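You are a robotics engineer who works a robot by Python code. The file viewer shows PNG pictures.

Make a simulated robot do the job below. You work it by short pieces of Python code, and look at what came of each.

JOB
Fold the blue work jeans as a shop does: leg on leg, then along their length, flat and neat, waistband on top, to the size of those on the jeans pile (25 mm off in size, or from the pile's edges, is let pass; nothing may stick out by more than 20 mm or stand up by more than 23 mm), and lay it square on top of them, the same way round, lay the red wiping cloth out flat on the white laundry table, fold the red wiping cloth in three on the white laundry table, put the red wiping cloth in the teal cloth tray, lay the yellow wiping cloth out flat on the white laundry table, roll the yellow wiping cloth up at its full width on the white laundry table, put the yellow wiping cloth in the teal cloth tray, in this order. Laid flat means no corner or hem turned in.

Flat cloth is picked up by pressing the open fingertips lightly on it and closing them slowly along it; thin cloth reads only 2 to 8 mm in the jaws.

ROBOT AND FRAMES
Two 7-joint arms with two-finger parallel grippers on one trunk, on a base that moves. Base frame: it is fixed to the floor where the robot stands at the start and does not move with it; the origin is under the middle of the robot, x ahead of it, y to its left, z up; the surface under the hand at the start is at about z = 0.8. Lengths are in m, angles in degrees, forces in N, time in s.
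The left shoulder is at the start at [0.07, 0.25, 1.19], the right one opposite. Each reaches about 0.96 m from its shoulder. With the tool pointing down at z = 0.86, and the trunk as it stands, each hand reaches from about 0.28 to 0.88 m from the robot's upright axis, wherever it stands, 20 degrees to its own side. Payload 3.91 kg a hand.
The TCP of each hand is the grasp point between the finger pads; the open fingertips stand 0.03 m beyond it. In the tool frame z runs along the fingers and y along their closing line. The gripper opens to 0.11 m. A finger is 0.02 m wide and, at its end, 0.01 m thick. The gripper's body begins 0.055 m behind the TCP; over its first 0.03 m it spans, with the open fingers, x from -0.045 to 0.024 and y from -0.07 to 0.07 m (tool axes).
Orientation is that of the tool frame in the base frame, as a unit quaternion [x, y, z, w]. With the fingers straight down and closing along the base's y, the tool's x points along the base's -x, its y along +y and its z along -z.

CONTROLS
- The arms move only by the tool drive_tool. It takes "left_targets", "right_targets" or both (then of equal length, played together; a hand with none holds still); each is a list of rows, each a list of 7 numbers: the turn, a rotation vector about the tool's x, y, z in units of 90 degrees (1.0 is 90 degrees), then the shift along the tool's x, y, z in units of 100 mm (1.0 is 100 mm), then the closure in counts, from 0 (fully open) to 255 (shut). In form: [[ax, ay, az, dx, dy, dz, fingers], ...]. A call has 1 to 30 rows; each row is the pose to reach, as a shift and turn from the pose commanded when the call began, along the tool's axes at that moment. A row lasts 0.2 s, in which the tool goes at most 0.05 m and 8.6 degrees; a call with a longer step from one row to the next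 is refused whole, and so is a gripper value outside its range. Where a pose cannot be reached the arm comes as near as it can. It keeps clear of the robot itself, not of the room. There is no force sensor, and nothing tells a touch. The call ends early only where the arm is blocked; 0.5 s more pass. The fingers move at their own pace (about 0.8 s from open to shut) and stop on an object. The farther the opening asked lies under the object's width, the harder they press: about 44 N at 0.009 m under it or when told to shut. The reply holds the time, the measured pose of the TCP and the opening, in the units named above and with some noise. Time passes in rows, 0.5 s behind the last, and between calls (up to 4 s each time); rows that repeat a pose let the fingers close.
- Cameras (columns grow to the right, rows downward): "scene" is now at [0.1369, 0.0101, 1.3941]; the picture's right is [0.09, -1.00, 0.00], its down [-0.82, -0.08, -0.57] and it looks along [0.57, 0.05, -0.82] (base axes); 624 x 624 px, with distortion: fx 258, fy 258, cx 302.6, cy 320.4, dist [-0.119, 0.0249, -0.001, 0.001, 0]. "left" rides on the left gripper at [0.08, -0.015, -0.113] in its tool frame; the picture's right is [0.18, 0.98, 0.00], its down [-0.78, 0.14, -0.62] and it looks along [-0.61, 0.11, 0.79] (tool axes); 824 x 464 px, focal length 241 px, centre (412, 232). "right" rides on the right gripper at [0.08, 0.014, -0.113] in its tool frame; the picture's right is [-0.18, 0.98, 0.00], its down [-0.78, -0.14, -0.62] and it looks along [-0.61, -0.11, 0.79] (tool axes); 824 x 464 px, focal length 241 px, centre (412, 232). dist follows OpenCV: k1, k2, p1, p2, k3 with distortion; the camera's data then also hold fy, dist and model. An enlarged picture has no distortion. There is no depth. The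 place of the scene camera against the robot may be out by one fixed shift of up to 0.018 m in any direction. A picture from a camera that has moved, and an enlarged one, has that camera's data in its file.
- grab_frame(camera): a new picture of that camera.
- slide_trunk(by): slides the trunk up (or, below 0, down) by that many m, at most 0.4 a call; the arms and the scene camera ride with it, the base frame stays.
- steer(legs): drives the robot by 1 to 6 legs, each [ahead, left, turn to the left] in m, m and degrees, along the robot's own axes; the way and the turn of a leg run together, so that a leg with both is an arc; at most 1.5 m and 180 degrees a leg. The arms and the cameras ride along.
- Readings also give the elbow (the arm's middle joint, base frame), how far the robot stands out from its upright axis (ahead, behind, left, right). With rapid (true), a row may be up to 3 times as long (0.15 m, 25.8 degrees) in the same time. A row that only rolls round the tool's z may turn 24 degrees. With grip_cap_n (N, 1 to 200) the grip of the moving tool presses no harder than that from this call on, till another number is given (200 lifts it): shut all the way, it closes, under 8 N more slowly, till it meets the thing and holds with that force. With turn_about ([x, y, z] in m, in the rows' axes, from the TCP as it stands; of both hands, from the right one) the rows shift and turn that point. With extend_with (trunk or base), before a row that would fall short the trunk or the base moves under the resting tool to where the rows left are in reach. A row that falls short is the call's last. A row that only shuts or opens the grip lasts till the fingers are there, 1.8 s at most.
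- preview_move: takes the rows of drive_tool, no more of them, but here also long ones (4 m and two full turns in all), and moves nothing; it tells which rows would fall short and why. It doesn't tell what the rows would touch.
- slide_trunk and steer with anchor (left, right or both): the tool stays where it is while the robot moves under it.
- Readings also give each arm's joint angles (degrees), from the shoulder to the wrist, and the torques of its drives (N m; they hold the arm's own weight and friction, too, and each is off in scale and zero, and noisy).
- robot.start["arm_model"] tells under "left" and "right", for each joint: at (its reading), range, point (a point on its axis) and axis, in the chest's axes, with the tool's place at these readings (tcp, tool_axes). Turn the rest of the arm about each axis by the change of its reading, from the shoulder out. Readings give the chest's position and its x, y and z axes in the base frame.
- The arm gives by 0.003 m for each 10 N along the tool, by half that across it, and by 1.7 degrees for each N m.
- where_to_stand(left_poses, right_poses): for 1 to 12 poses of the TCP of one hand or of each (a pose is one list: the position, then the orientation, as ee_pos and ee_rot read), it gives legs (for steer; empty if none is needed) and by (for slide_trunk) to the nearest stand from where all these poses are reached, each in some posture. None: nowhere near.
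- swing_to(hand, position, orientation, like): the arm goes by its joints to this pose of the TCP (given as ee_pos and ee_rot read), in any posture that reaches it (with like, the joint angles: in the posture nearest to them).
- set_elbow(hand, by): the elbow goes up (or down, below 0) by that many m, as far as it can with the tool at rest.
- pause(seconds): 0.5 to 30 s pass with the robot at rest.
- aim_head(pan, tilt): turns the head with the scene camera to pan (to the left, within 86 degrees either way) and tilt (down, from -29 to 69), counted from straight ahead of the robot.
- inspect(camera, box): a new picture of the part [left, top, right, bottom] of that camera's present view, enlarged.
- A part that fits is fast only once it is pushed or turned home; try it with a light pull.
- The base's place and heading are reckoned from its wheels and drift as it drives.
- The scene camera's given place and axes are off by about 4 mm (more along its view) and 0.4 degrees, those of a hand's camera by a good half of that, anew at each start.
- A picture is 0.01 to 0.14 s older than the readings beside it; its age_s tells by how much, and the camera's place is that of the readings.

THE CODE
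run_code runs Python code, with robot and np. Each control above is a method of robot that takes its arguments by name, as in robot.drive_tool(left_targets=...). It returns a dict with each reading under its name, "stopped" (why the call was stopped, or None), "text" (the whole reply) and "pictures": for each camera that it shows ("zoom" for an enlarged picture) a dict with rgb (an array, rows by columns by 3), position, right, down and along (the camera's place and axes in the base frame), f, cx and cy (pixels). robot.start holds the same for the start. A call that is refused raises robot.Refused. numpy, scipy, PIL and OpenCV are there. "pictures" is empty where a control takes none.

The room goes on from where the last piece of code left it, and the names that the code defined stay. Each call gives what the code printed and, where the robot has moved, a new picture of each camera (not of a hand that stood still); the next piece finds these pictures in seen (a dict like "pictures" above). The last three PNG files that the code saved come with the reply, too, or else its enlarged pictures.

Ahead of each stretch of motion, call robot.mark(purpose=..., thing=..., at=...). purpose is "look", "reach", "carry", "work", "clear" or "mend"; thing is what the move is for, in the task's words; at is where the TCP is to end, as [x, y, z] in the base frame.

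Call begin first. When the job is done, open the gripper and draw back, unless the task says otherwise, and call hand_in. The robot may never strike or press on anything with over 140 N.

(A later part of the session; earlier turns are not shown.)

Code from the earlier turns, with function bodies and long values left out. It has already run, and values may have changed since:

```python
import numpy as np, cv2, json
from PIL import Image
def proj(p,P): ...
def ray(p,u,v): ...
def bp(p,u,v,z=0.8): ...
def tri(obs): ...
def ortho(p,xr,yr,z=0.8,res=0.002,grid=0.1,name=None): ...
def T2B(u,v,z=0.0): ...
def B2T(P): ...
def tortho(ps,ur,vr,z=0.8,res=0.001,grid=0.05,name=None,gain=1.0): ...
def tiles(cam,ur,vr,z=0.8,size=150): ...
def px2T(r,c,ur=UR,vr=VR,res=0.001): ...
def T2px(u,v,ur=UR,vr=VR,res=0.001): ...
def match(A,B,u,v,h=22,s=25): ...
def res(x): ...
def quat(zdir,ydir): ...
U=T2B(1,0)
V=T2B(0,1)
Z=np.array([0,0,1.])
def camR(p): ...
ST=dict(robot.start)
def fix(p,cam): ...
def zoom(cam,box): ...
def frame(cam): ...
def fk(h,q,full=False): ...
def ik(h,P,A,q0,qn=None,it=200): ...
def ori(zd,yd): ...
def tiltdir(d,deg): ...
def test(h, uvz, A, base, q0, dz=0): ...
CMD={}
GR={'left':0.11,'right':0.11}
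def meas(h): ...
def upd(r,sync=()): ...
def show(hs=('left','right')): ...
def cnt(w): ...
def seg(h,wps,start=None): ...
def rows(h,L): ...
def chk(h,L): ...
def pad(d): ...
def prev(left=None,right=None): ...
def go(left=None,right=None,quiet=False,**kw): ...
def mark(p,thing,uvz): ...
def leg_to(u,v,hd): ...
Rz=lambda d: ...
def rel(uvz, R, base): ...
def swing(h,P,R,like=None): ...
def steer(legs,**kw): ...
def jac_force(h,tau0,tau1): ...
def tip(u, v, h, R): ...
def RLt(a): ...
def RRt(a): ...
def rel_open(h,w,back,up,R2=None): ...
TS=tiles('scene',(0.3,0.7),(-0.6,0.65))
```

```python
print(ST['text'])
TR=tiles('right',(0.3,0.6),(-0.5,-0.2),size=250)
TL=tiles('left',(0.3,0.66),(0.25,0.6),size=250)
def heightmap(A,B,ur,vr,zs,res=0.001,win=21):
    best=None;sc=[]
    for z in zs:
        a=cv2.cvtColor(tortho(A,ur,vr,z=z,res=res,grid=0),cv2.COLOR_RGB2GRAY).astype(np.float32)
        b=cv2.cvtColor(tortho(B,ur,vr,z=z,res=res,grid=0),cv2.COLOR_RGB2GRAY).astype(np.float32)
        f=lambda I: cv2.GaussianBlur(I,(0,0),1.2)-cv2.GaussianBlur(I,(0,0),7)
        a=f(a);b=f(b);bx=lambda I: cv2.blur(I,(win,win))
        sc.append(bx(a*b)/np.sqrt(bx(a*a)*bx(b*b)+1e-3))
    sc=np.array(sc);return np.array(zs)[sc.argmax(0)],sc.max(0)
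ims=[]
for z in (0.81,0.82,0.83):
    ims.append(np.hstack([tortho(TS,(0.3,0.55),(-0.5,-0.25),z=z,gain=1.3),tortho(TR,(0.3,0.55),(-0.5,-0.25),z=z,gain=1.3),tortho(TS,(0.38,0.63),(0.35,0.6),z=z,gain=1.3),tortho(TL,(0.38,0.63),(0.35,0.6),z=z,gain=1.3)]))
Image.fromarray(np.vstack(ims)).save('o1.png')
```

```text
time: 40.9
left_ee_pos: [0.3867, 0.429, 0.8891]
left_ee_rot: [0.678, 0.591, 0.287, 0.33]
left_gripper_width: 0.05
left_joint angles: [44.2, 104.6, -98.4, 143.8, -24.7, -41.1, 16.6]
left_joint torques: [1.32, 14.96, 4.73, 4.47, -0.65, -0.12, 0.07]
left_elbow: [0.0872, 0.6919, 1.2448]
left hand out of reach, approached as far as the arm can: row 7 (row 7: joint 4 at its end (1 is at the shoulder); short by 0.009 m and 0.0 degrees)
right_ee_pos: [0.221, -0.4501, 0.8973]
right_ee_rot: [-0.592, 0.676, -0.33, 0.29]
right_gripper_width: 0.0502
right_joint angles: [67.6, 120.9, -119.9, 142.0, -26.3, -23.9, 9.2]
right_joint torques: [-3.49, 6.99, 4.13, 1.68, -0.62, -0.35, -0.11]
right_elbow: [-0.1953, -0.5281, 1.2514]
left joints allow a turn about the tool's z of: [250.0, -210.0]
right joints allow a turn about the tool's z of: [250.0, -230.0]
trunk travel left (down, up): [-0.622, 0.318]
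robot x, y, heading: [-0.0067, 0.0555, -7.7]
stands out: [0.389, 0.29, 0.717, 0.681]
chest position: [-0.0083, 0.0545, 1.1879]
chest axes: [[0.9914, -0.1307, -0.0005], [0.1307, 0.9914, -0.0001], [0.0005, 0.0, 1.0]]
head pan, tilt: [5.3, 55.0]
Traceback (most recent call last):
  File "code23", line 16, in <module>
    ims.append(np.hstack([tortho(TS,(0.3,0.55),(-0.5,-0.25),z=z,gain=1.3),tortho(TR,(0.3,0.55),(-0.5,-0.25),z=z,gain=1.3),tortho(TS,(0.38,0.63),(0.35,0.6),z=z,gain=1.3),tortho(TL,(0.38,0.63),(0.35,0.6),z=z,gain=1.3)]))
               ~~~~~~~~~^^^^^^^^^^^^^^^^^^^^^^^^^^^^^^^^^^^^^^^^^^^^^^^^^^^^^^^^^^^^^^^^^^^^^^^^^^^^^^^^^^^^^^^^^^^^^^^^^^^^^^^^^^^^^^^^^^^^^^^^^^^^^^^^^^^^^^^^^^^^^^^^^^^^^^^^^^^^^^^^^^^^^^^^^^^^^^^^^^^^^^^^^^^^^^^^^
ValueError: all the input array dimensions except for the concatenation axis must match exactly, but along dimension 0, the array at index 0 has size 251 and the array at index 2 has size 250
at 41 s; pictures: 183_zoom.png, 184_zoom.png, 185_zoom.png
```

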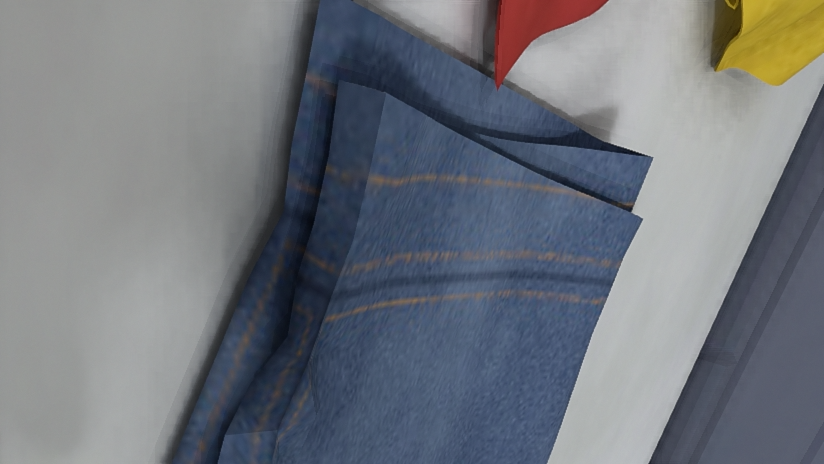

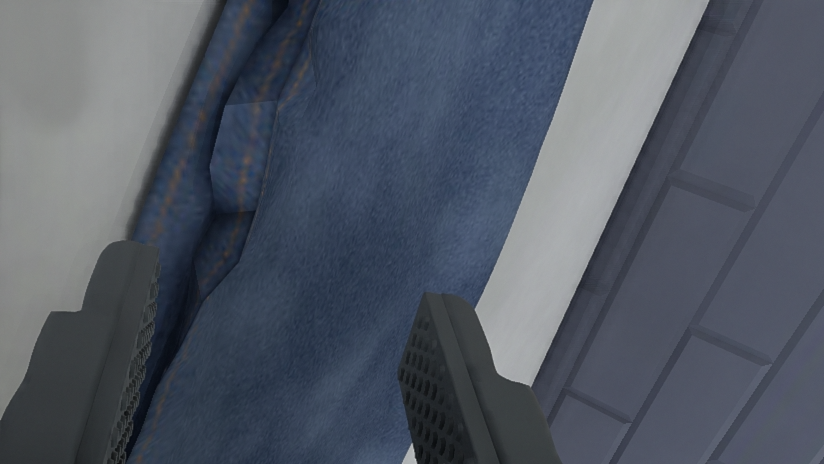

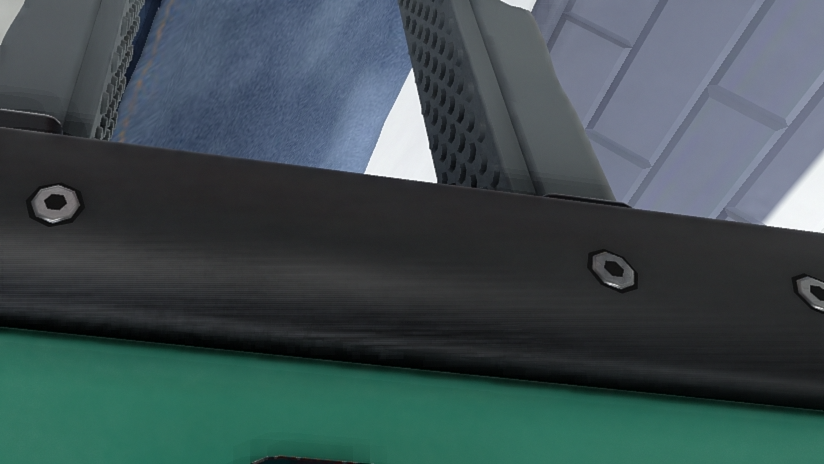

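```python
def hcat(L):
    h=min(a.shape[0] for a in L);return np.hstack([a[:h] for a in L])
def vcat(L):
    w=min(a.shape[1] for a in L);return np.vstack([a[:,:w] for a in L])
def save(im,n): Image.fromarray(im).save(n)
ims=[]
for z in (0.805,0.815,0.825):
    ims.append(hcat([tortho(TS,(0.3,0.55),(-0.5,-0.25),z=z,gain=1.3,res=0.0007),tortho(TR,(0.3,0.55),(-0.5,-0.25),z=z,gain=1.3,res=0.0007),tortho(TS,(0.39,0.64),(0.35,0.6),z=z,gain=1.3,res=0.0007),tortho(TL,(0.39,0.64),(0.35,0.6),z=z,gain=1.3,res=0.0007)]))
save(vcat(ims),'o1.png')
```

```text
at 41 s; pictures: o1.png
```

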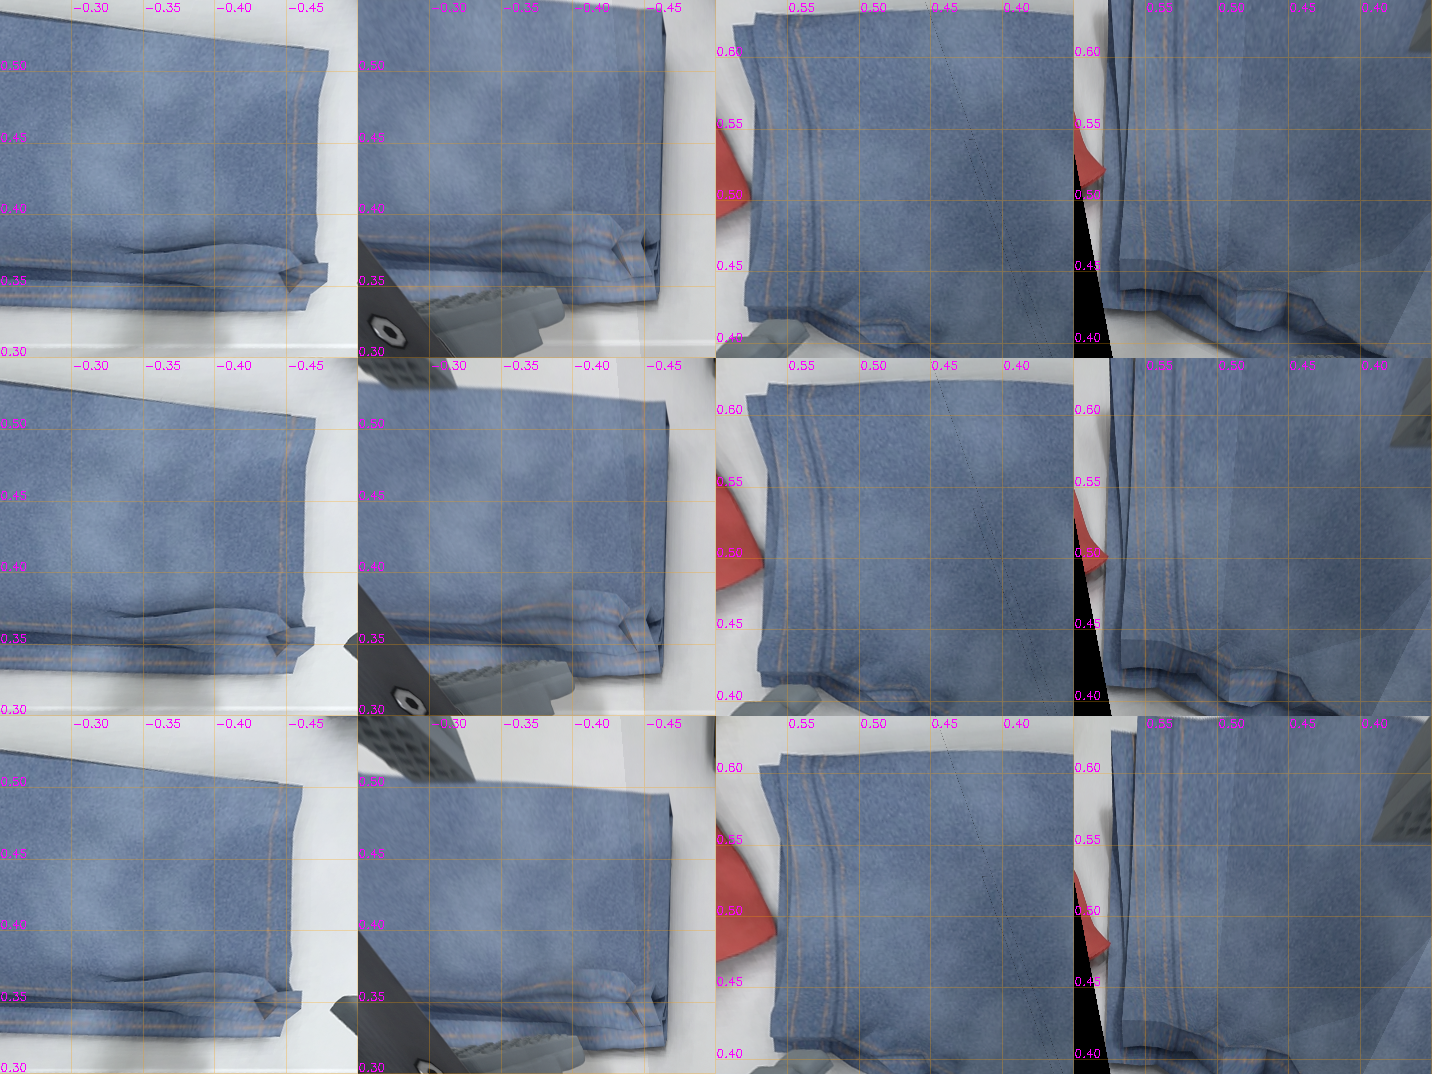

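```python
for h in CMD: CMD[h]=meas(h)
_go=go
def go(left=None,right=None,quiet=False,**kw):
    d,n=pad({h:L for h,L in(('left',left),('right',right)) if L})
    for i in range(0,n,30):
        r=robot.drive_tool(**{h+'_targets':rows(h,L[i:i+30]) for h,L in d.items()},**kw);upd(r)
        for h,L in d.items():
            P,R,w=L[min(i+30,n)-1];CMD[h]=(P,R);GR[h]=w
        odd=[l for l in r['text'].split('\n') if ('reach' in l or 'short' in l or 'block' in l or 'stopp' in l or 'moved' in l)]
        if r['stopped'] or any('short' in l for l in odd):
            print('STOPPED',r['stopped'],odd);show(tuple(d))
            for h in d: CMD[h]=meas(h)
            r['bad']=True;return r
        if odd: print(odd)
    if not quiet: show(tuple(d))
    r['bad']=False;return r
RD=ori(-Z,V)
R=seg('right',[(5,(0.375,-0.435,0.90),RRt(15),0.02),(4,(0.388,-0.44,0.85),RRt(0),0.0)])
L=seg('left',[(5,(0.40,0.50,0.93),RLt(25),None),(9,(0.45,0.56,0.95),ori(-Z,U+V),None)])
prev(left=L,right=R)
mark('mend','blue work jeans',(0.388,-0.44,0.85))
r=go(left=L,right=R)
TR=tiles('right',(0.3,0.55),(-0.5,-0.3),size=300)
save(tortho(TR,(0.3,0.55),(-0.5,-0.3),z=0.815,res=0.0005,gain=1.2),'o1.png')
```

```text
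{'left': (np.float64(0.0209), np.float64(5.7)), 'right': (np.float64(0.0276), np.float64(7.4))} 14
every row is in reach
t 44.1 stopped None base [-0.0067, 0.0555, -7.7] chest z 1.1873
left uvz [0.4502 0.5595 0.9491] err mm [ 0.2 -0.5 -0.9] rot err 0.2 w 0.05 q [43.1, 83.4, -46.8, 110.5, 84.1, -88.3, -19.7] tau [11.96, 16.67, 9.24, 1.14, -0.26, 0.03, 0.1]
right uvz [ 0.3882 -0.4403  0.8489] err mm [ 0.2 -0.3 -1.1] rot err 0.3 w 0.0002 q [25.7, 88.9, -49.2, 116.9, 78.0, -69.6, -60.1] tau [8.44, 19.85, 8.16, -0.33, -0.17, -0.15, -0.06]
at 44 s; pictures: scene, right, left, o1.png
```

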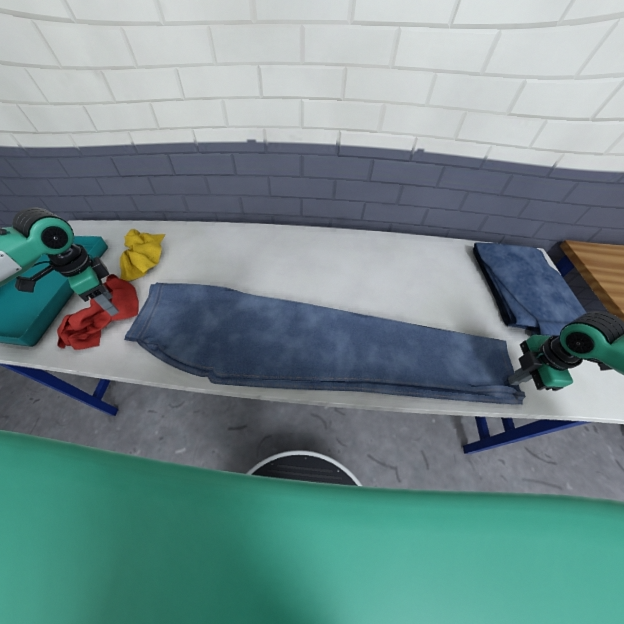

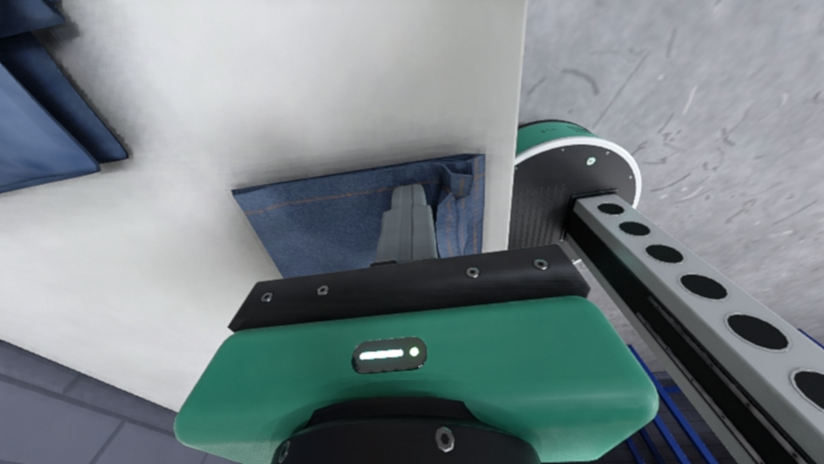

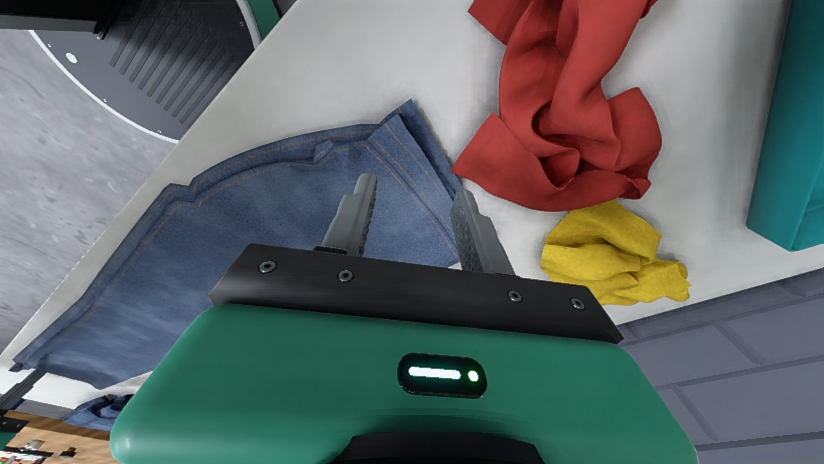

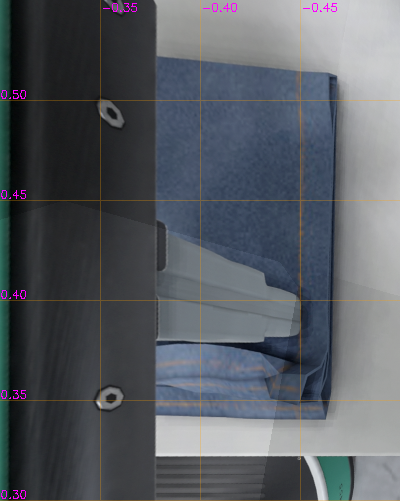

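```python
R=seg('right',[(2,(0.388,-0.438,0.8325),None,0.0),(1,None,None,None)])
P0=R[-1][0]
for s in np.linspace(0,1,7)[1:]:
    w=0.052*s; Rm=RRt(-3*s)
    R.append((T2B(0.388-w/2-0.0016*s*-1,-0.438,0.8325+0.0014*s),Rm,w))
r=go(right=R)
a=zoom('right',[340,120,540,232])
R=seg('right',[(3,(0.365,-0.44,0.875),RRt(0),0.055)])
r=go(right=R)
a=zoom('right',[340,120,540,232]);c=zoom('scene',[430,320,540,430])
```

```text
t 46.4 stopped None base [-0.0067, 0.0555, -7.7] chest z 1.1868
right uvz [ 0.3676 -0.4379  0.8362] err mm [4.  0.1 2.3] rot err 0.9 w 0.052 q [23.7, 90.0, -50.6, 118.3, 77.6, -68.5, -58.9] tau [4.77, 17.73, 3.91, -0.58, -0.03, -1.2, -0.07]
t 48.0 stopped None base [-0.0067, 0.0555, -7.7] chest z 1.1876
right uvz [ 0.3661 -0.4418  0.8731] err mm [ 1.1 -1.8 -1.9] rot err 0.6 w 0.0553 q [25.3, 94.3, -48.8, 121.2, 80.7, -68.2, -59.2] tau [6.94, 18.42, 7.86, -0.67, -0.23, -0.27, -0.19]
at 48 s; pictures: scene, right, 195_zoom.png, 197_zoom.png, 198_zoom.png
```

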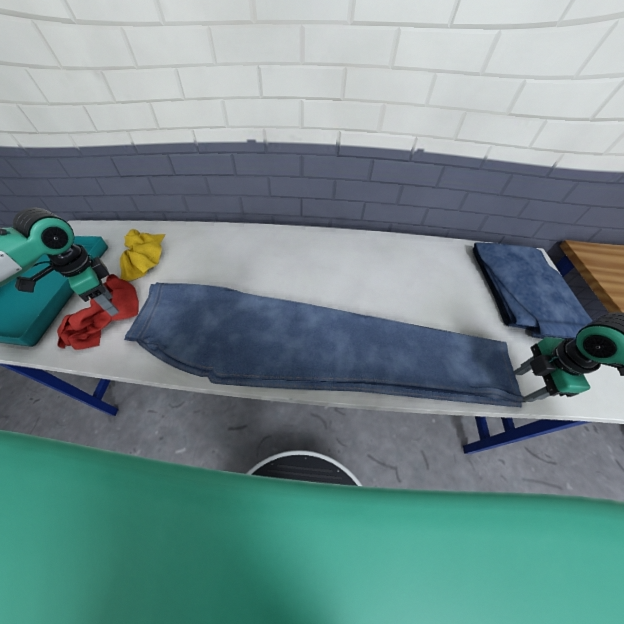

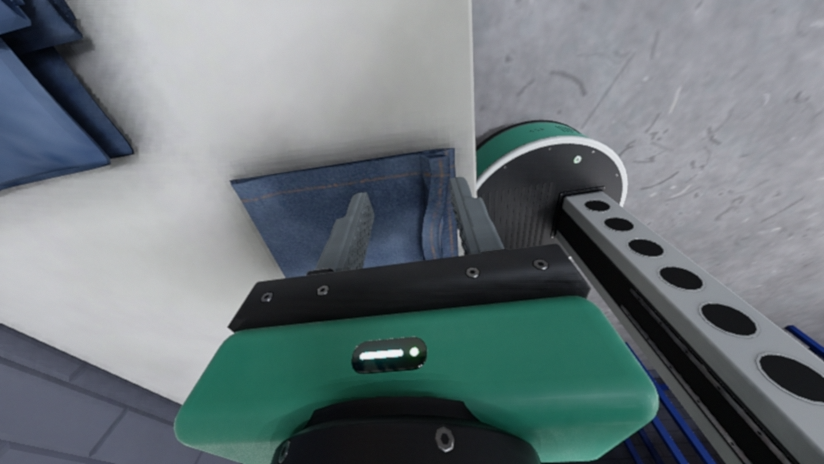

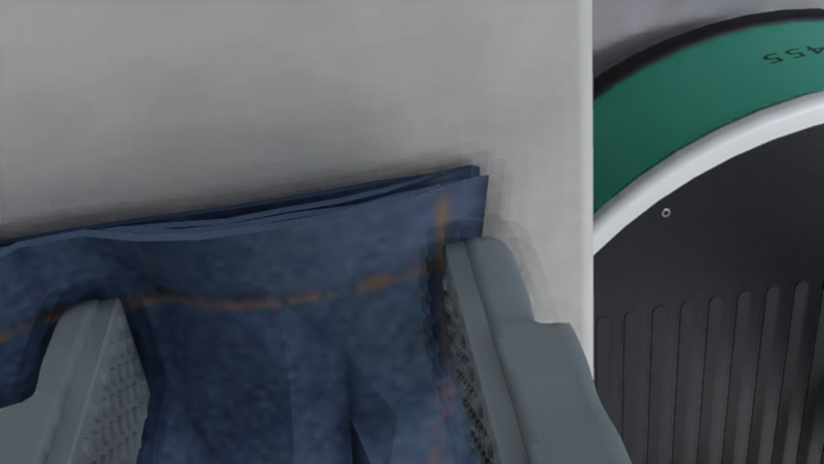

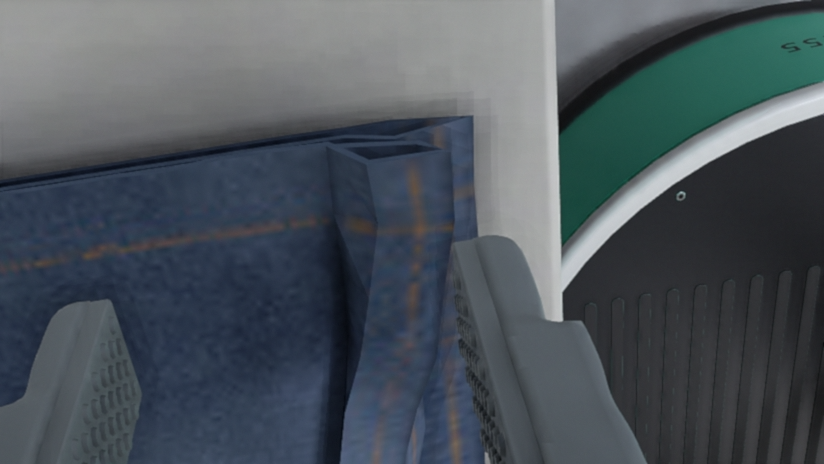

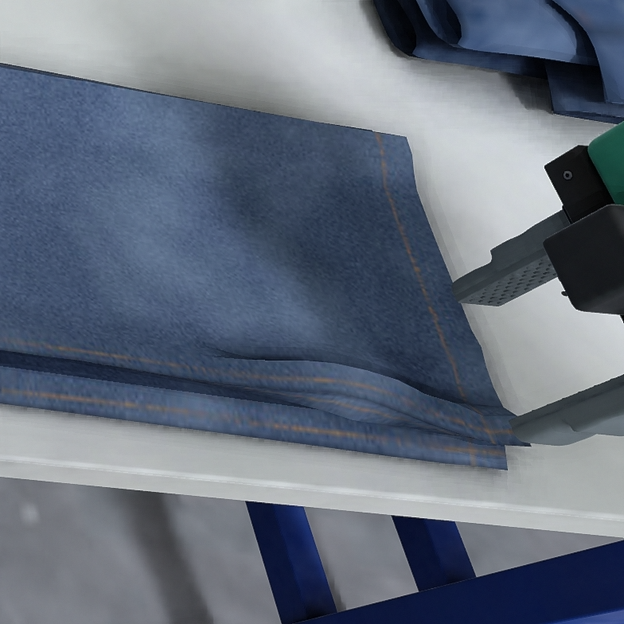

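```python
mark('mend','blue work jeans',(0.365,-0.385,0.835))
R=seg('right',[(3,(0.392,-0.385,0.862),RRt(0),0.0),(2,(0.392,-0.385,0.8335),None,0.0),(1,None,None,None)])
for s in np.linspace(0,1,7)[1:]:
    w=0.06*s; R.append((T2B(0.392-w/2,-0.385,0.8335+0.0015*s),RRt(-2*s),w))
R+=seg('right',[(3,(0.37,-0.40,0.89),RRt(0),0.06)],start=R[-1])
r=go(right=R)
a=zoom('right',[340,60,600,260]);c=zoom('scene',[430,320,540,430])
```

```text
t 51.7 stopped None base [-0.0067, 0.0555, -7.7] chest z 1.1876
right uvz [ 0.3724 -0.4017  0.8892] err mm [ 2.4 -1.7 -0.8] rot err 0.5 w 0.06 q [26.3, 90.2, -45.1, 125.2, 79.1, -74.9, -53.2] tau [7.69, 18.51, 7.39, 0.06, -0.13, -0.29, -0.19]
at 52 s; pictures: scene, right, 201_zoom.png, 202_zoom.png
```

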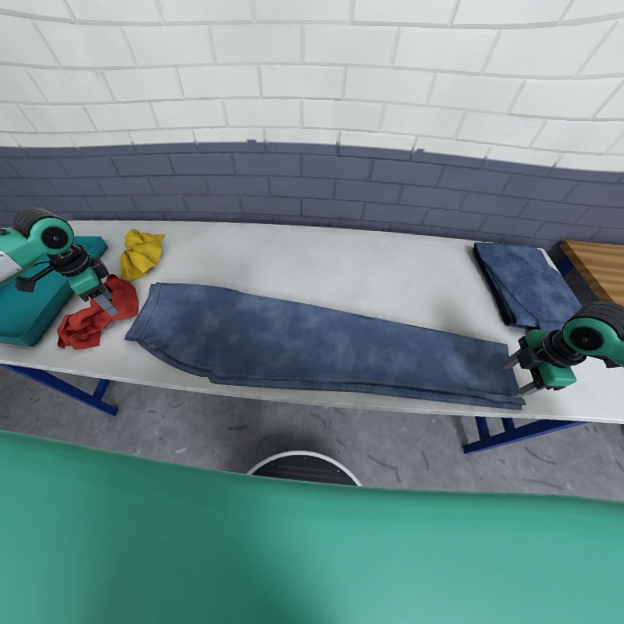

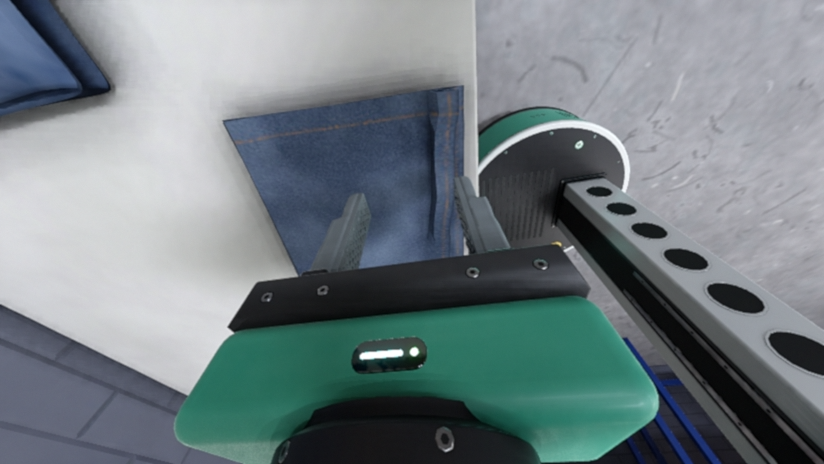

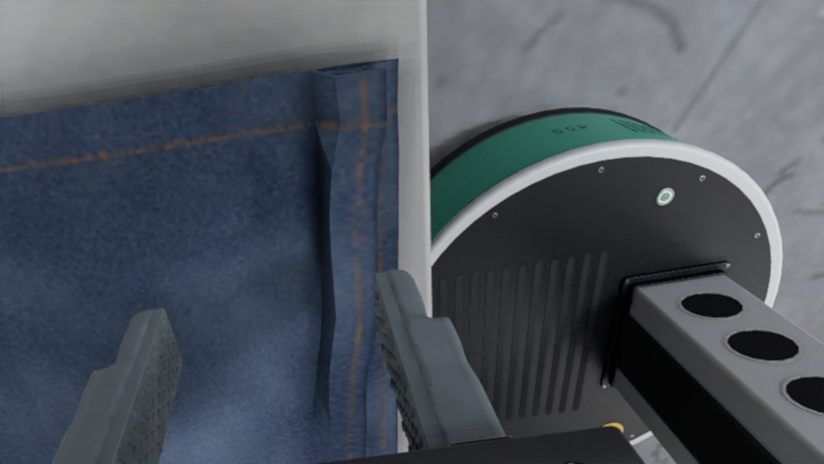

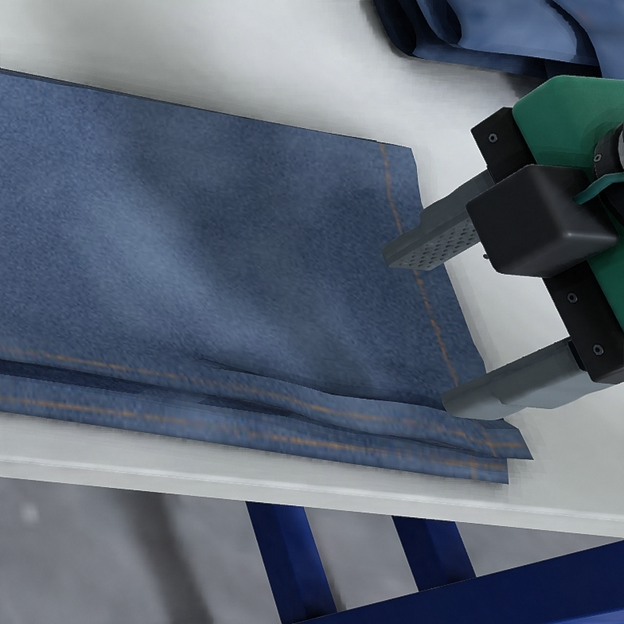

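```python
def RV(a): return ori(tiltdir(V,a),V)   # fingers lean toward +v by a, camera toward the robot
mark('reach','blue work jeans',(0.415,-0.448,0.85))
R=seg('right',[(6,(0.415,-0.445,0.865),RD,0.052),(1,(0.415,-0.447,0.858),RV(4),0.052)])
print(chk('right',R));r=go(right=R)
TS=tiles('scene',(0.3,0.7),(-0.6,0.65))
tortho(TS,(0.25,0.75),(-0.6,0.65),z=0.812,name='o1.png');
TR=tiles('right',(0.3,0.55),(-0.52,-0.32),size=300)
save(tortho(TR,(0.3,0.55),(-0.52,-0.32),z=0.808,res=0.0005,gain=1.2),'o2.png')
```

```text
(np.float64(0.0175), np.float64(15.0))
Traceback (most recent call last):
  File "code28", line 5, in <module>
    print(chk('right',R));r=go(right=R)
                            ~~^^^^^^^^^
  File "code25", line 7, in go
    r=robot.drive_tool(**{h+'_targets':rows(h,L[i:i+30]) for h,L in d.items()},**kw);upd(r)
Refused: row 1 steps farther than a row can; nothing moved
at 52 s; pictures: scene
```

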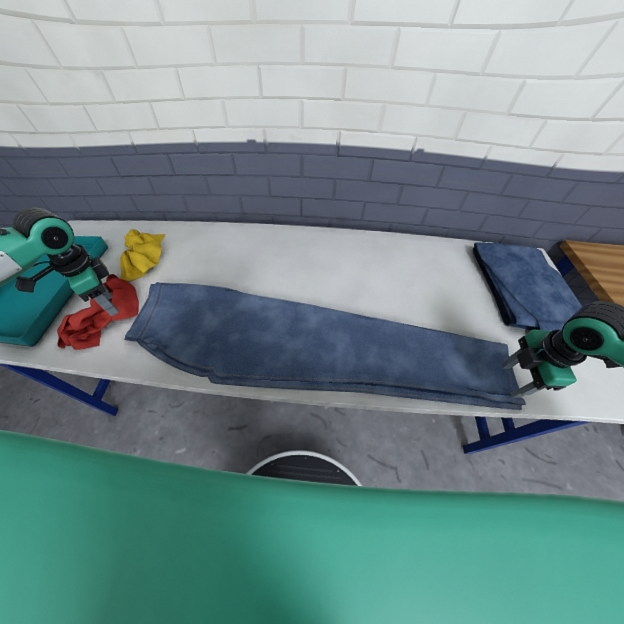

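```python
R=seg('right',[(11,(0.415,-0.447,0.858),RV(4),0.052)])
print(chk('right',R));r=go(right=R)
TS=tiles('scene',(0.3,0.7),(-0.6,0.65))
tortho(TS,(0.25,0.75),(-0.6,0.65),z=0.812,name='o1.png');
TR=tiles('right',(0.3,0.55),(-0.52,-0.32),size=300)
save(tortho(TR,(0.3,0.55),(-0.52,-0.32),z=0.808,res=0.0005,gain=1.2),'o2.png')
```

```text
(np.float64(0.0066), np.float64(8.2))
t 54.4 stopped None base [-0.0067, 0.0555, -7.7] chest z 1.1876
right uvz [ 0.4168 -0.4478  0.8572] err mm [ 1.8 -0.8 -0.8] rot err 0.1 w 0.053 q [24.5, 86.1, -43.8, 111.5, 83.0, -71.7, 24.5] tau [8.74, 20.28, 8.36, 0.47, -0.26, -0.2, -0.16]
at 54 s; pictures: scene, right, o1.png, o2.png
```

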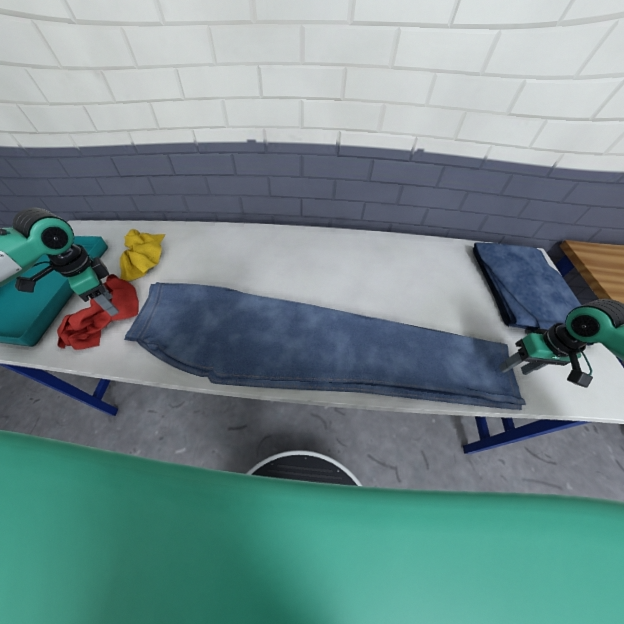

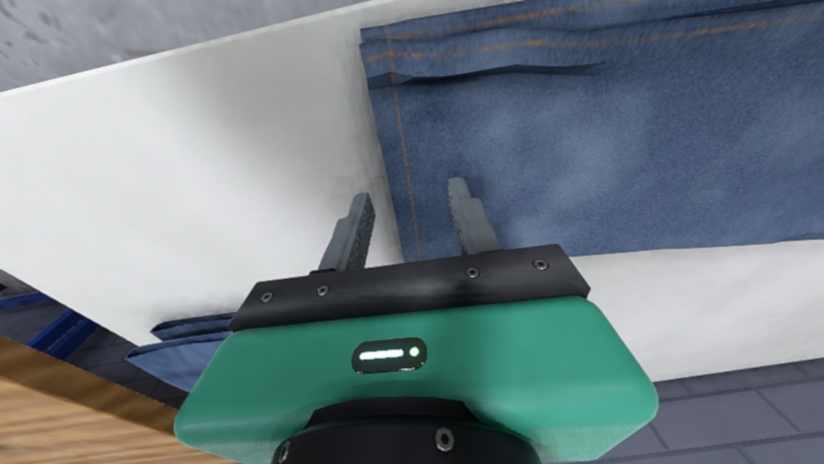

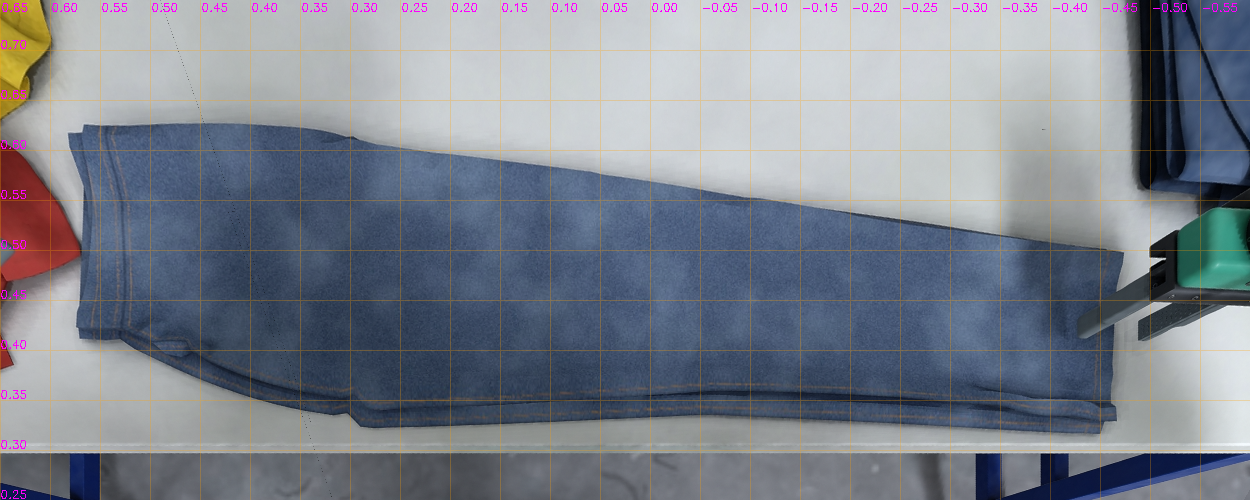

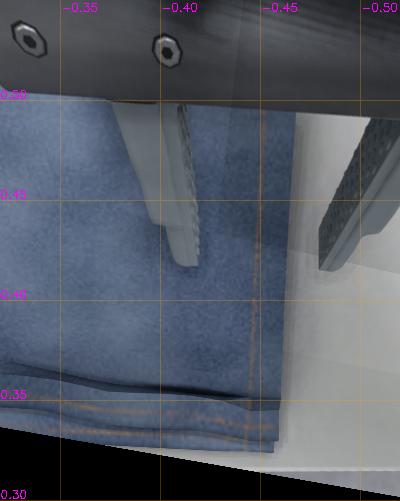

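```python
def pinch(h,u,v,d,Rf,w0,a0,a1,h0=-0.001,n=8,keep=0.85,down=3):
    """tips' midpoint starts at (u,v); d=(du,dv) points into the cloth; the inner finger stays nearly put"""
    L=seg(h,[(down,tip(u,v,h0+0.0,Rf(a0)),Rf(a0),w0)])
    for s in np.linspace(0,1,n+1)[1:]:
        w=w0*(1-s);k=keep*(w0-max(w,0.006))/2;a=a0+(a1-a0)*s*s
        L.append((T2B(*tip(u+d[0]*k,v+d[1]*k,h0,Rf(a))),Rf(a),w))
    L.append(L[-1]);return L
mark('work','blue work jeans',(0.414,-0.43,0.832))
r=go(right=pinch('right',0.413,-0.444,(0,1),RV,0.053,4,12,h0=0.0))
a=zoom('right',[290,110,550,256]);c=zoom('scene',[430,320,540,430])
```

```text
t 56.9 stopped None base [-0.0067, 0.0555, -7.7] chest z 1.1867
right uvz [ 0.416  -0.4325  0.835 ] err mm [ 3.  -2.2  4.7] rot err 0.4 w 0.0053 q [22.1, 84.9, -44.4, 108.9, 89.5, -66.1, 19.7] tau [4.86, 16.39, 3.98, -0.34, -0.06, -0.25, -0.29]
at 57 s; pictures: scene, right, 225_zoom.png, 226_zoom.png
```

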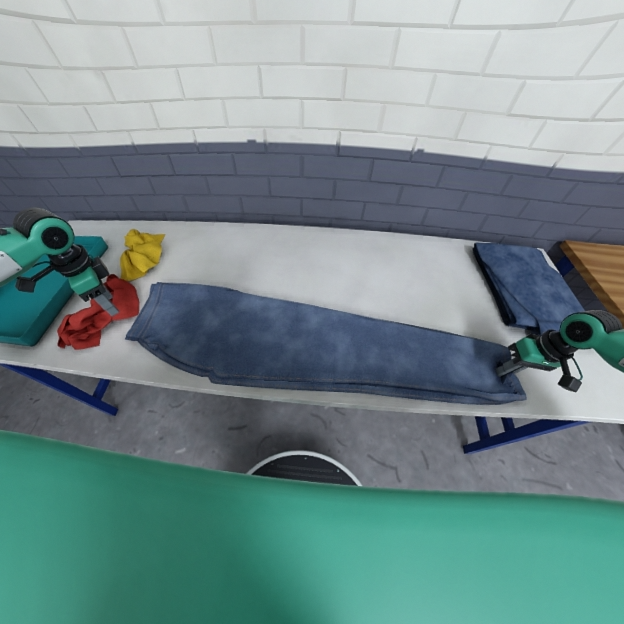

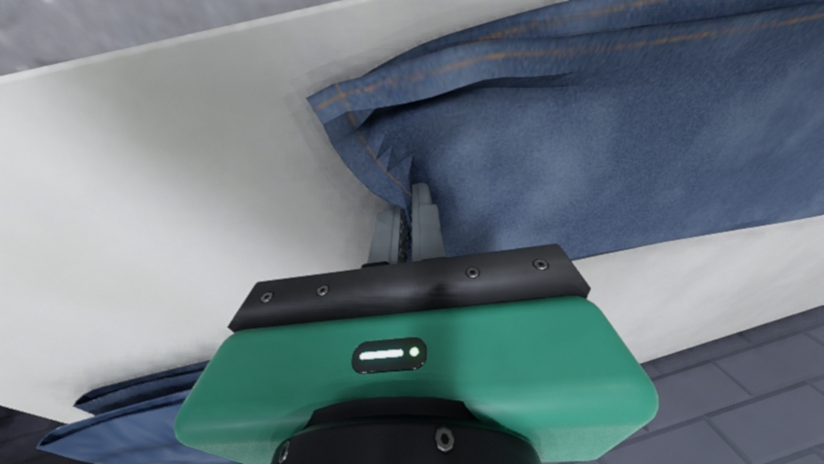

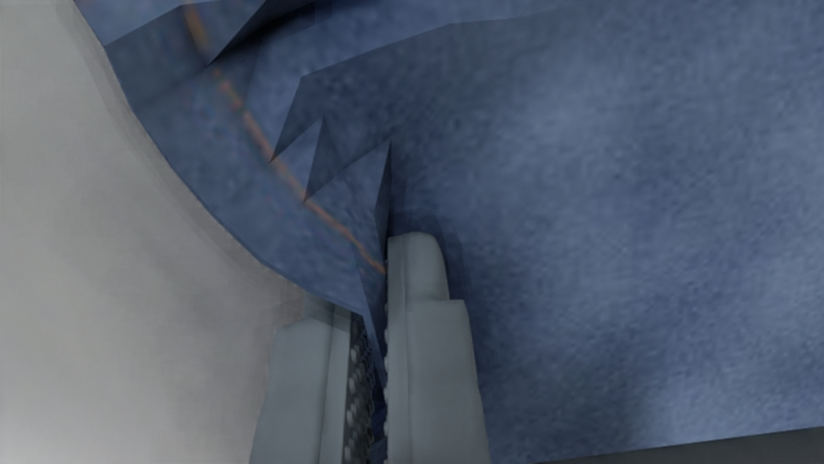

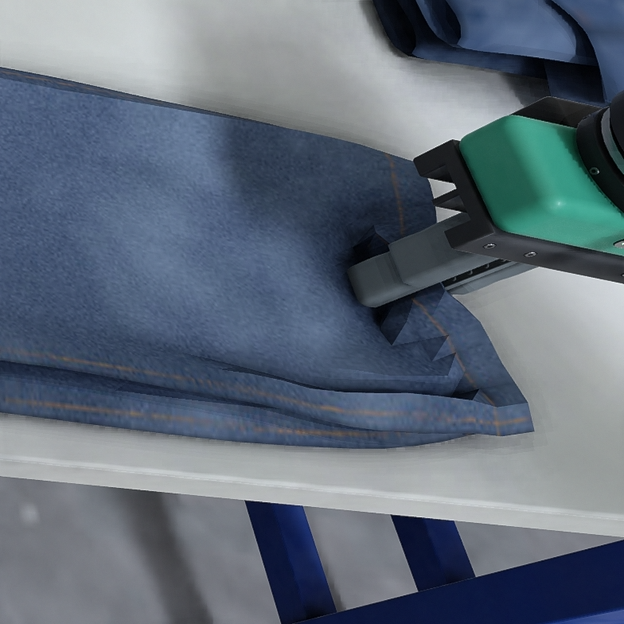

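```python
R1=seg('right',[(3,tip(0.416,-0.405,0.055,RV(8)),RV(8),None),(5,tip(0.422,-0.28,0.17,RV(-5)),RV(-5),None)])
R2=seg('right',[(4,tip(0.428,-0.13,0.185,RV(-20)),RV(-20),None),(4,tip(0.431,-0.01,0.115,RV(-32)),RV(-32),None),(3,tip(0.432,0.045,0.035,RV(-35)),RV(-35),None)],start=R1[-1])
prev(right=R1+R2)
mark('work','blue work jeans',(0.422,-0.28,1.0))
r=go(right=R1)
c=zoom('scene',[380,280,540,440])
```

```text
{'right': (np.float64(0.0445), np.float64(3.8))} 19
every row is in reach
t 59.6 stopped None base [-0.0067, 0.0555, -7.7] chest z 1.1858
right uvz [ 0.4257 -0.2782  0.9981] err mm [ 3.7 -0.9 -2.8] rot err 0.3 w 0.0047 q [53.5, 64.3, -47.0, 128.2, 80.9, -110.6, 56.4] tau [13.99, 9.18, 7.08, -0.31, -0.3, -0.29, -0.19]
at 60 s; pictures: scene, right, 230_zoom.png
```

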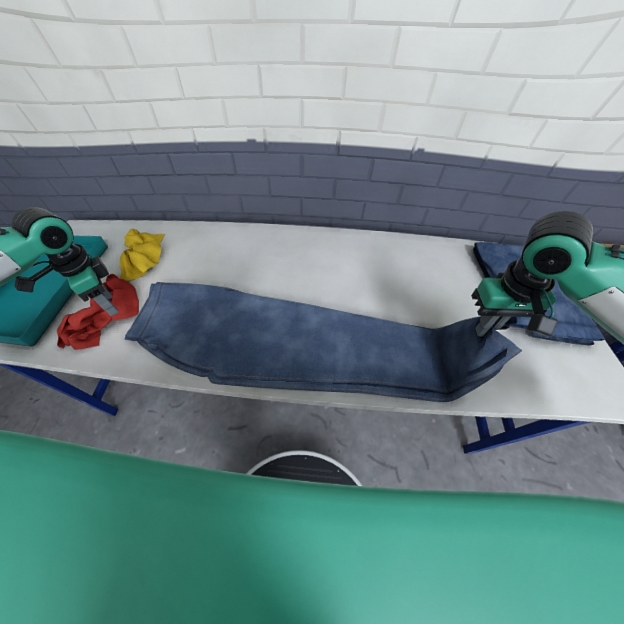

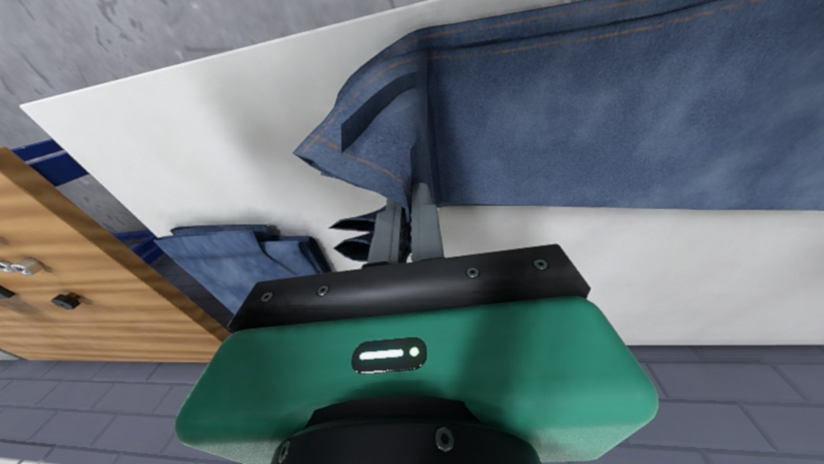

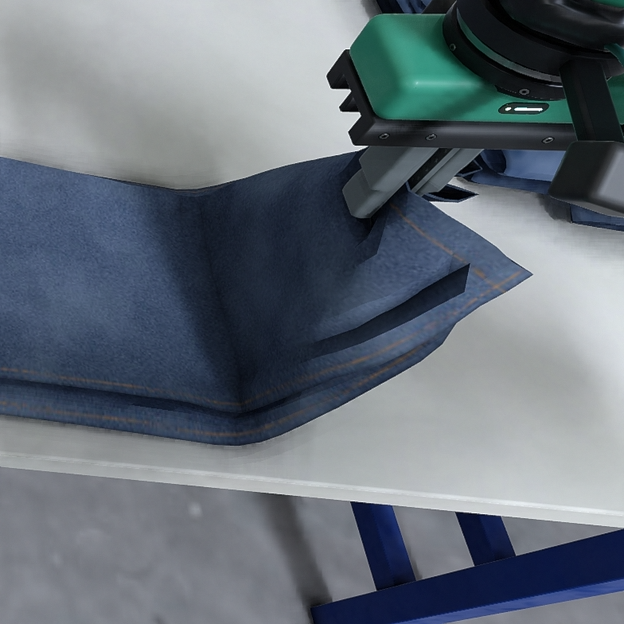

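```python
for a in (-55,-45,-35):
    R2=seg('right',[(4,tip(0.426,-0.13,0.185,RV(-22)),RV(-22),None),(4,tip(0.429,-0.012,0.12,RV(a*0.85)),RV(a*0.85),None),(4,tip(0.430,0.045,0.035,RV(a)),RV(a),None)])
    r=prev(right=R2)
    if 'every row is in reach' in r['text']: break
print(a)
mark('work','blue work jeans',(0.43,0.06,0.86))
r=go(right=R2)
c=zoom('scene',[260,280,440,440])
```

```text
{'right': (np.float64(0.0432), np.float64(6.2))} 12
every row is in reach
-55
t 64.9 stopped None base [-0.0067, 0.0555, -7.7] chest z 1.188
right uvz [0.4323 0.0671 0.8505] err mm [ 2.3 -2.5 -2.7] rot err 0.2 w 0.0047 q [90.8, -15.0, -127.1, 82.5, 101.1, -107.9, 94.5] tau [22.83, 1.1, 7.02, -2.49, -0.22, -1.04, -0.1]
at 65 s; pictures: scene, right, 234_zoom.png
```

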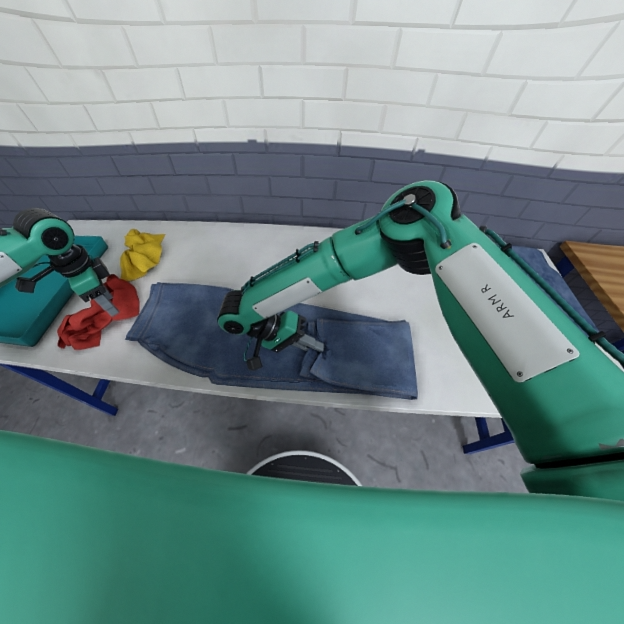

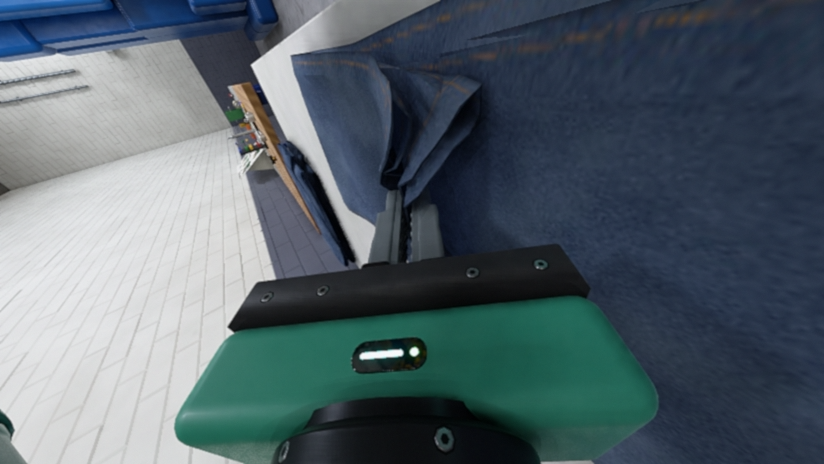

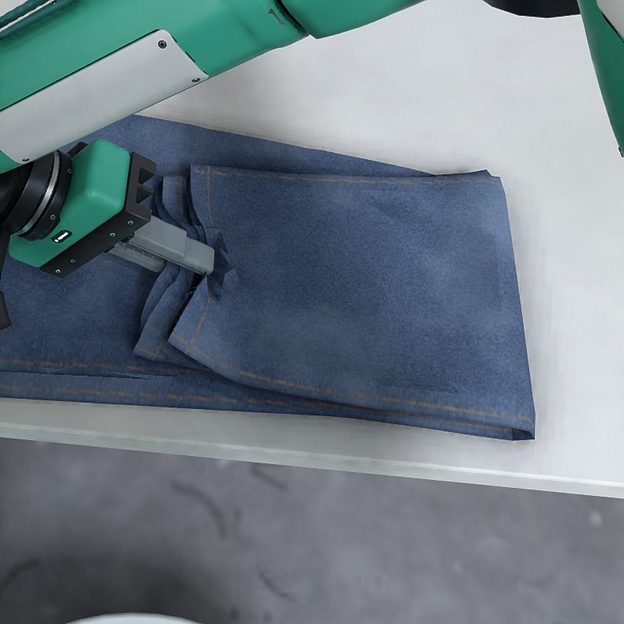

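```python
TS=tiles('scene',(0.3,0.7),(-0.3,0.65))
tortho(TS,(0.25,0.7),(-0.3,0.65),z=0.815,res=0.0008,name='o1.png');
```

```text
at 65 s; pictures: o1.png
```

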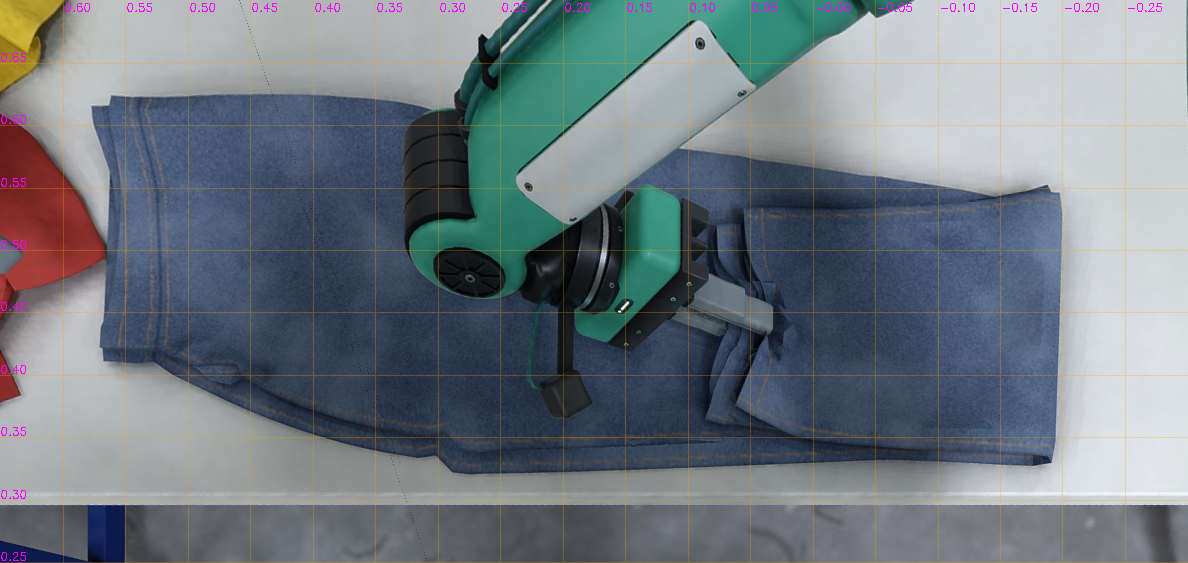

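```python
R=seg('right',[(3,tip(0.430,0.060,0.024,RV(-50)),RV(-50),None)])
r=go(right=R,quiet=True)
mark('clear','blue work jeans',(0.43,-0.25,1.0))
P,Rm=CMD['right'];y=Rm[:,1]*np.sign(Rm[2,1]);p1=B2T(P+y*0.024)
R=seg('right',[(3,tuple(p1),None,0.05),(3,tuple(p1+[0,0.055,0.012]),None,None),(3,tuple(p1+[0,0.065,0.08]),RV(-35),None),(6,(0.42,-0.05,1.0),RV(-5),None),(5,(0.40,-0.25,0.99),RV(20),0.06)])
prev(right=R);r=go(right=R)
TS=tiles('scene',(0.3,0.7),(-0.3,0.65))
tortho(TS,(0.25,0.7),(-0.3,0.65),z=0.815,res=0.0008,name='o1.png');
```

```text
{'right': (np.float64(0.0442), np.float64(5.0))} 20
every row is in reach
t 71.2 stopped None base [-0.0067, 0.0555, -7.7] chest z 1.1857
right uvz [ 0.4032 -0.2513  0.9881] err mm [ 3.2 -1.3 -1.9] rot err 0.3 w 0.0601 q [99.0, 79.4, -103.1, 129.3, 102.1, -70.5, 47.3] tau [11.41, -1.65, 7.69, -1.77, -0.01, -0.02, -0.16]
at 71 s; pictures: scene, right, o1.png
```

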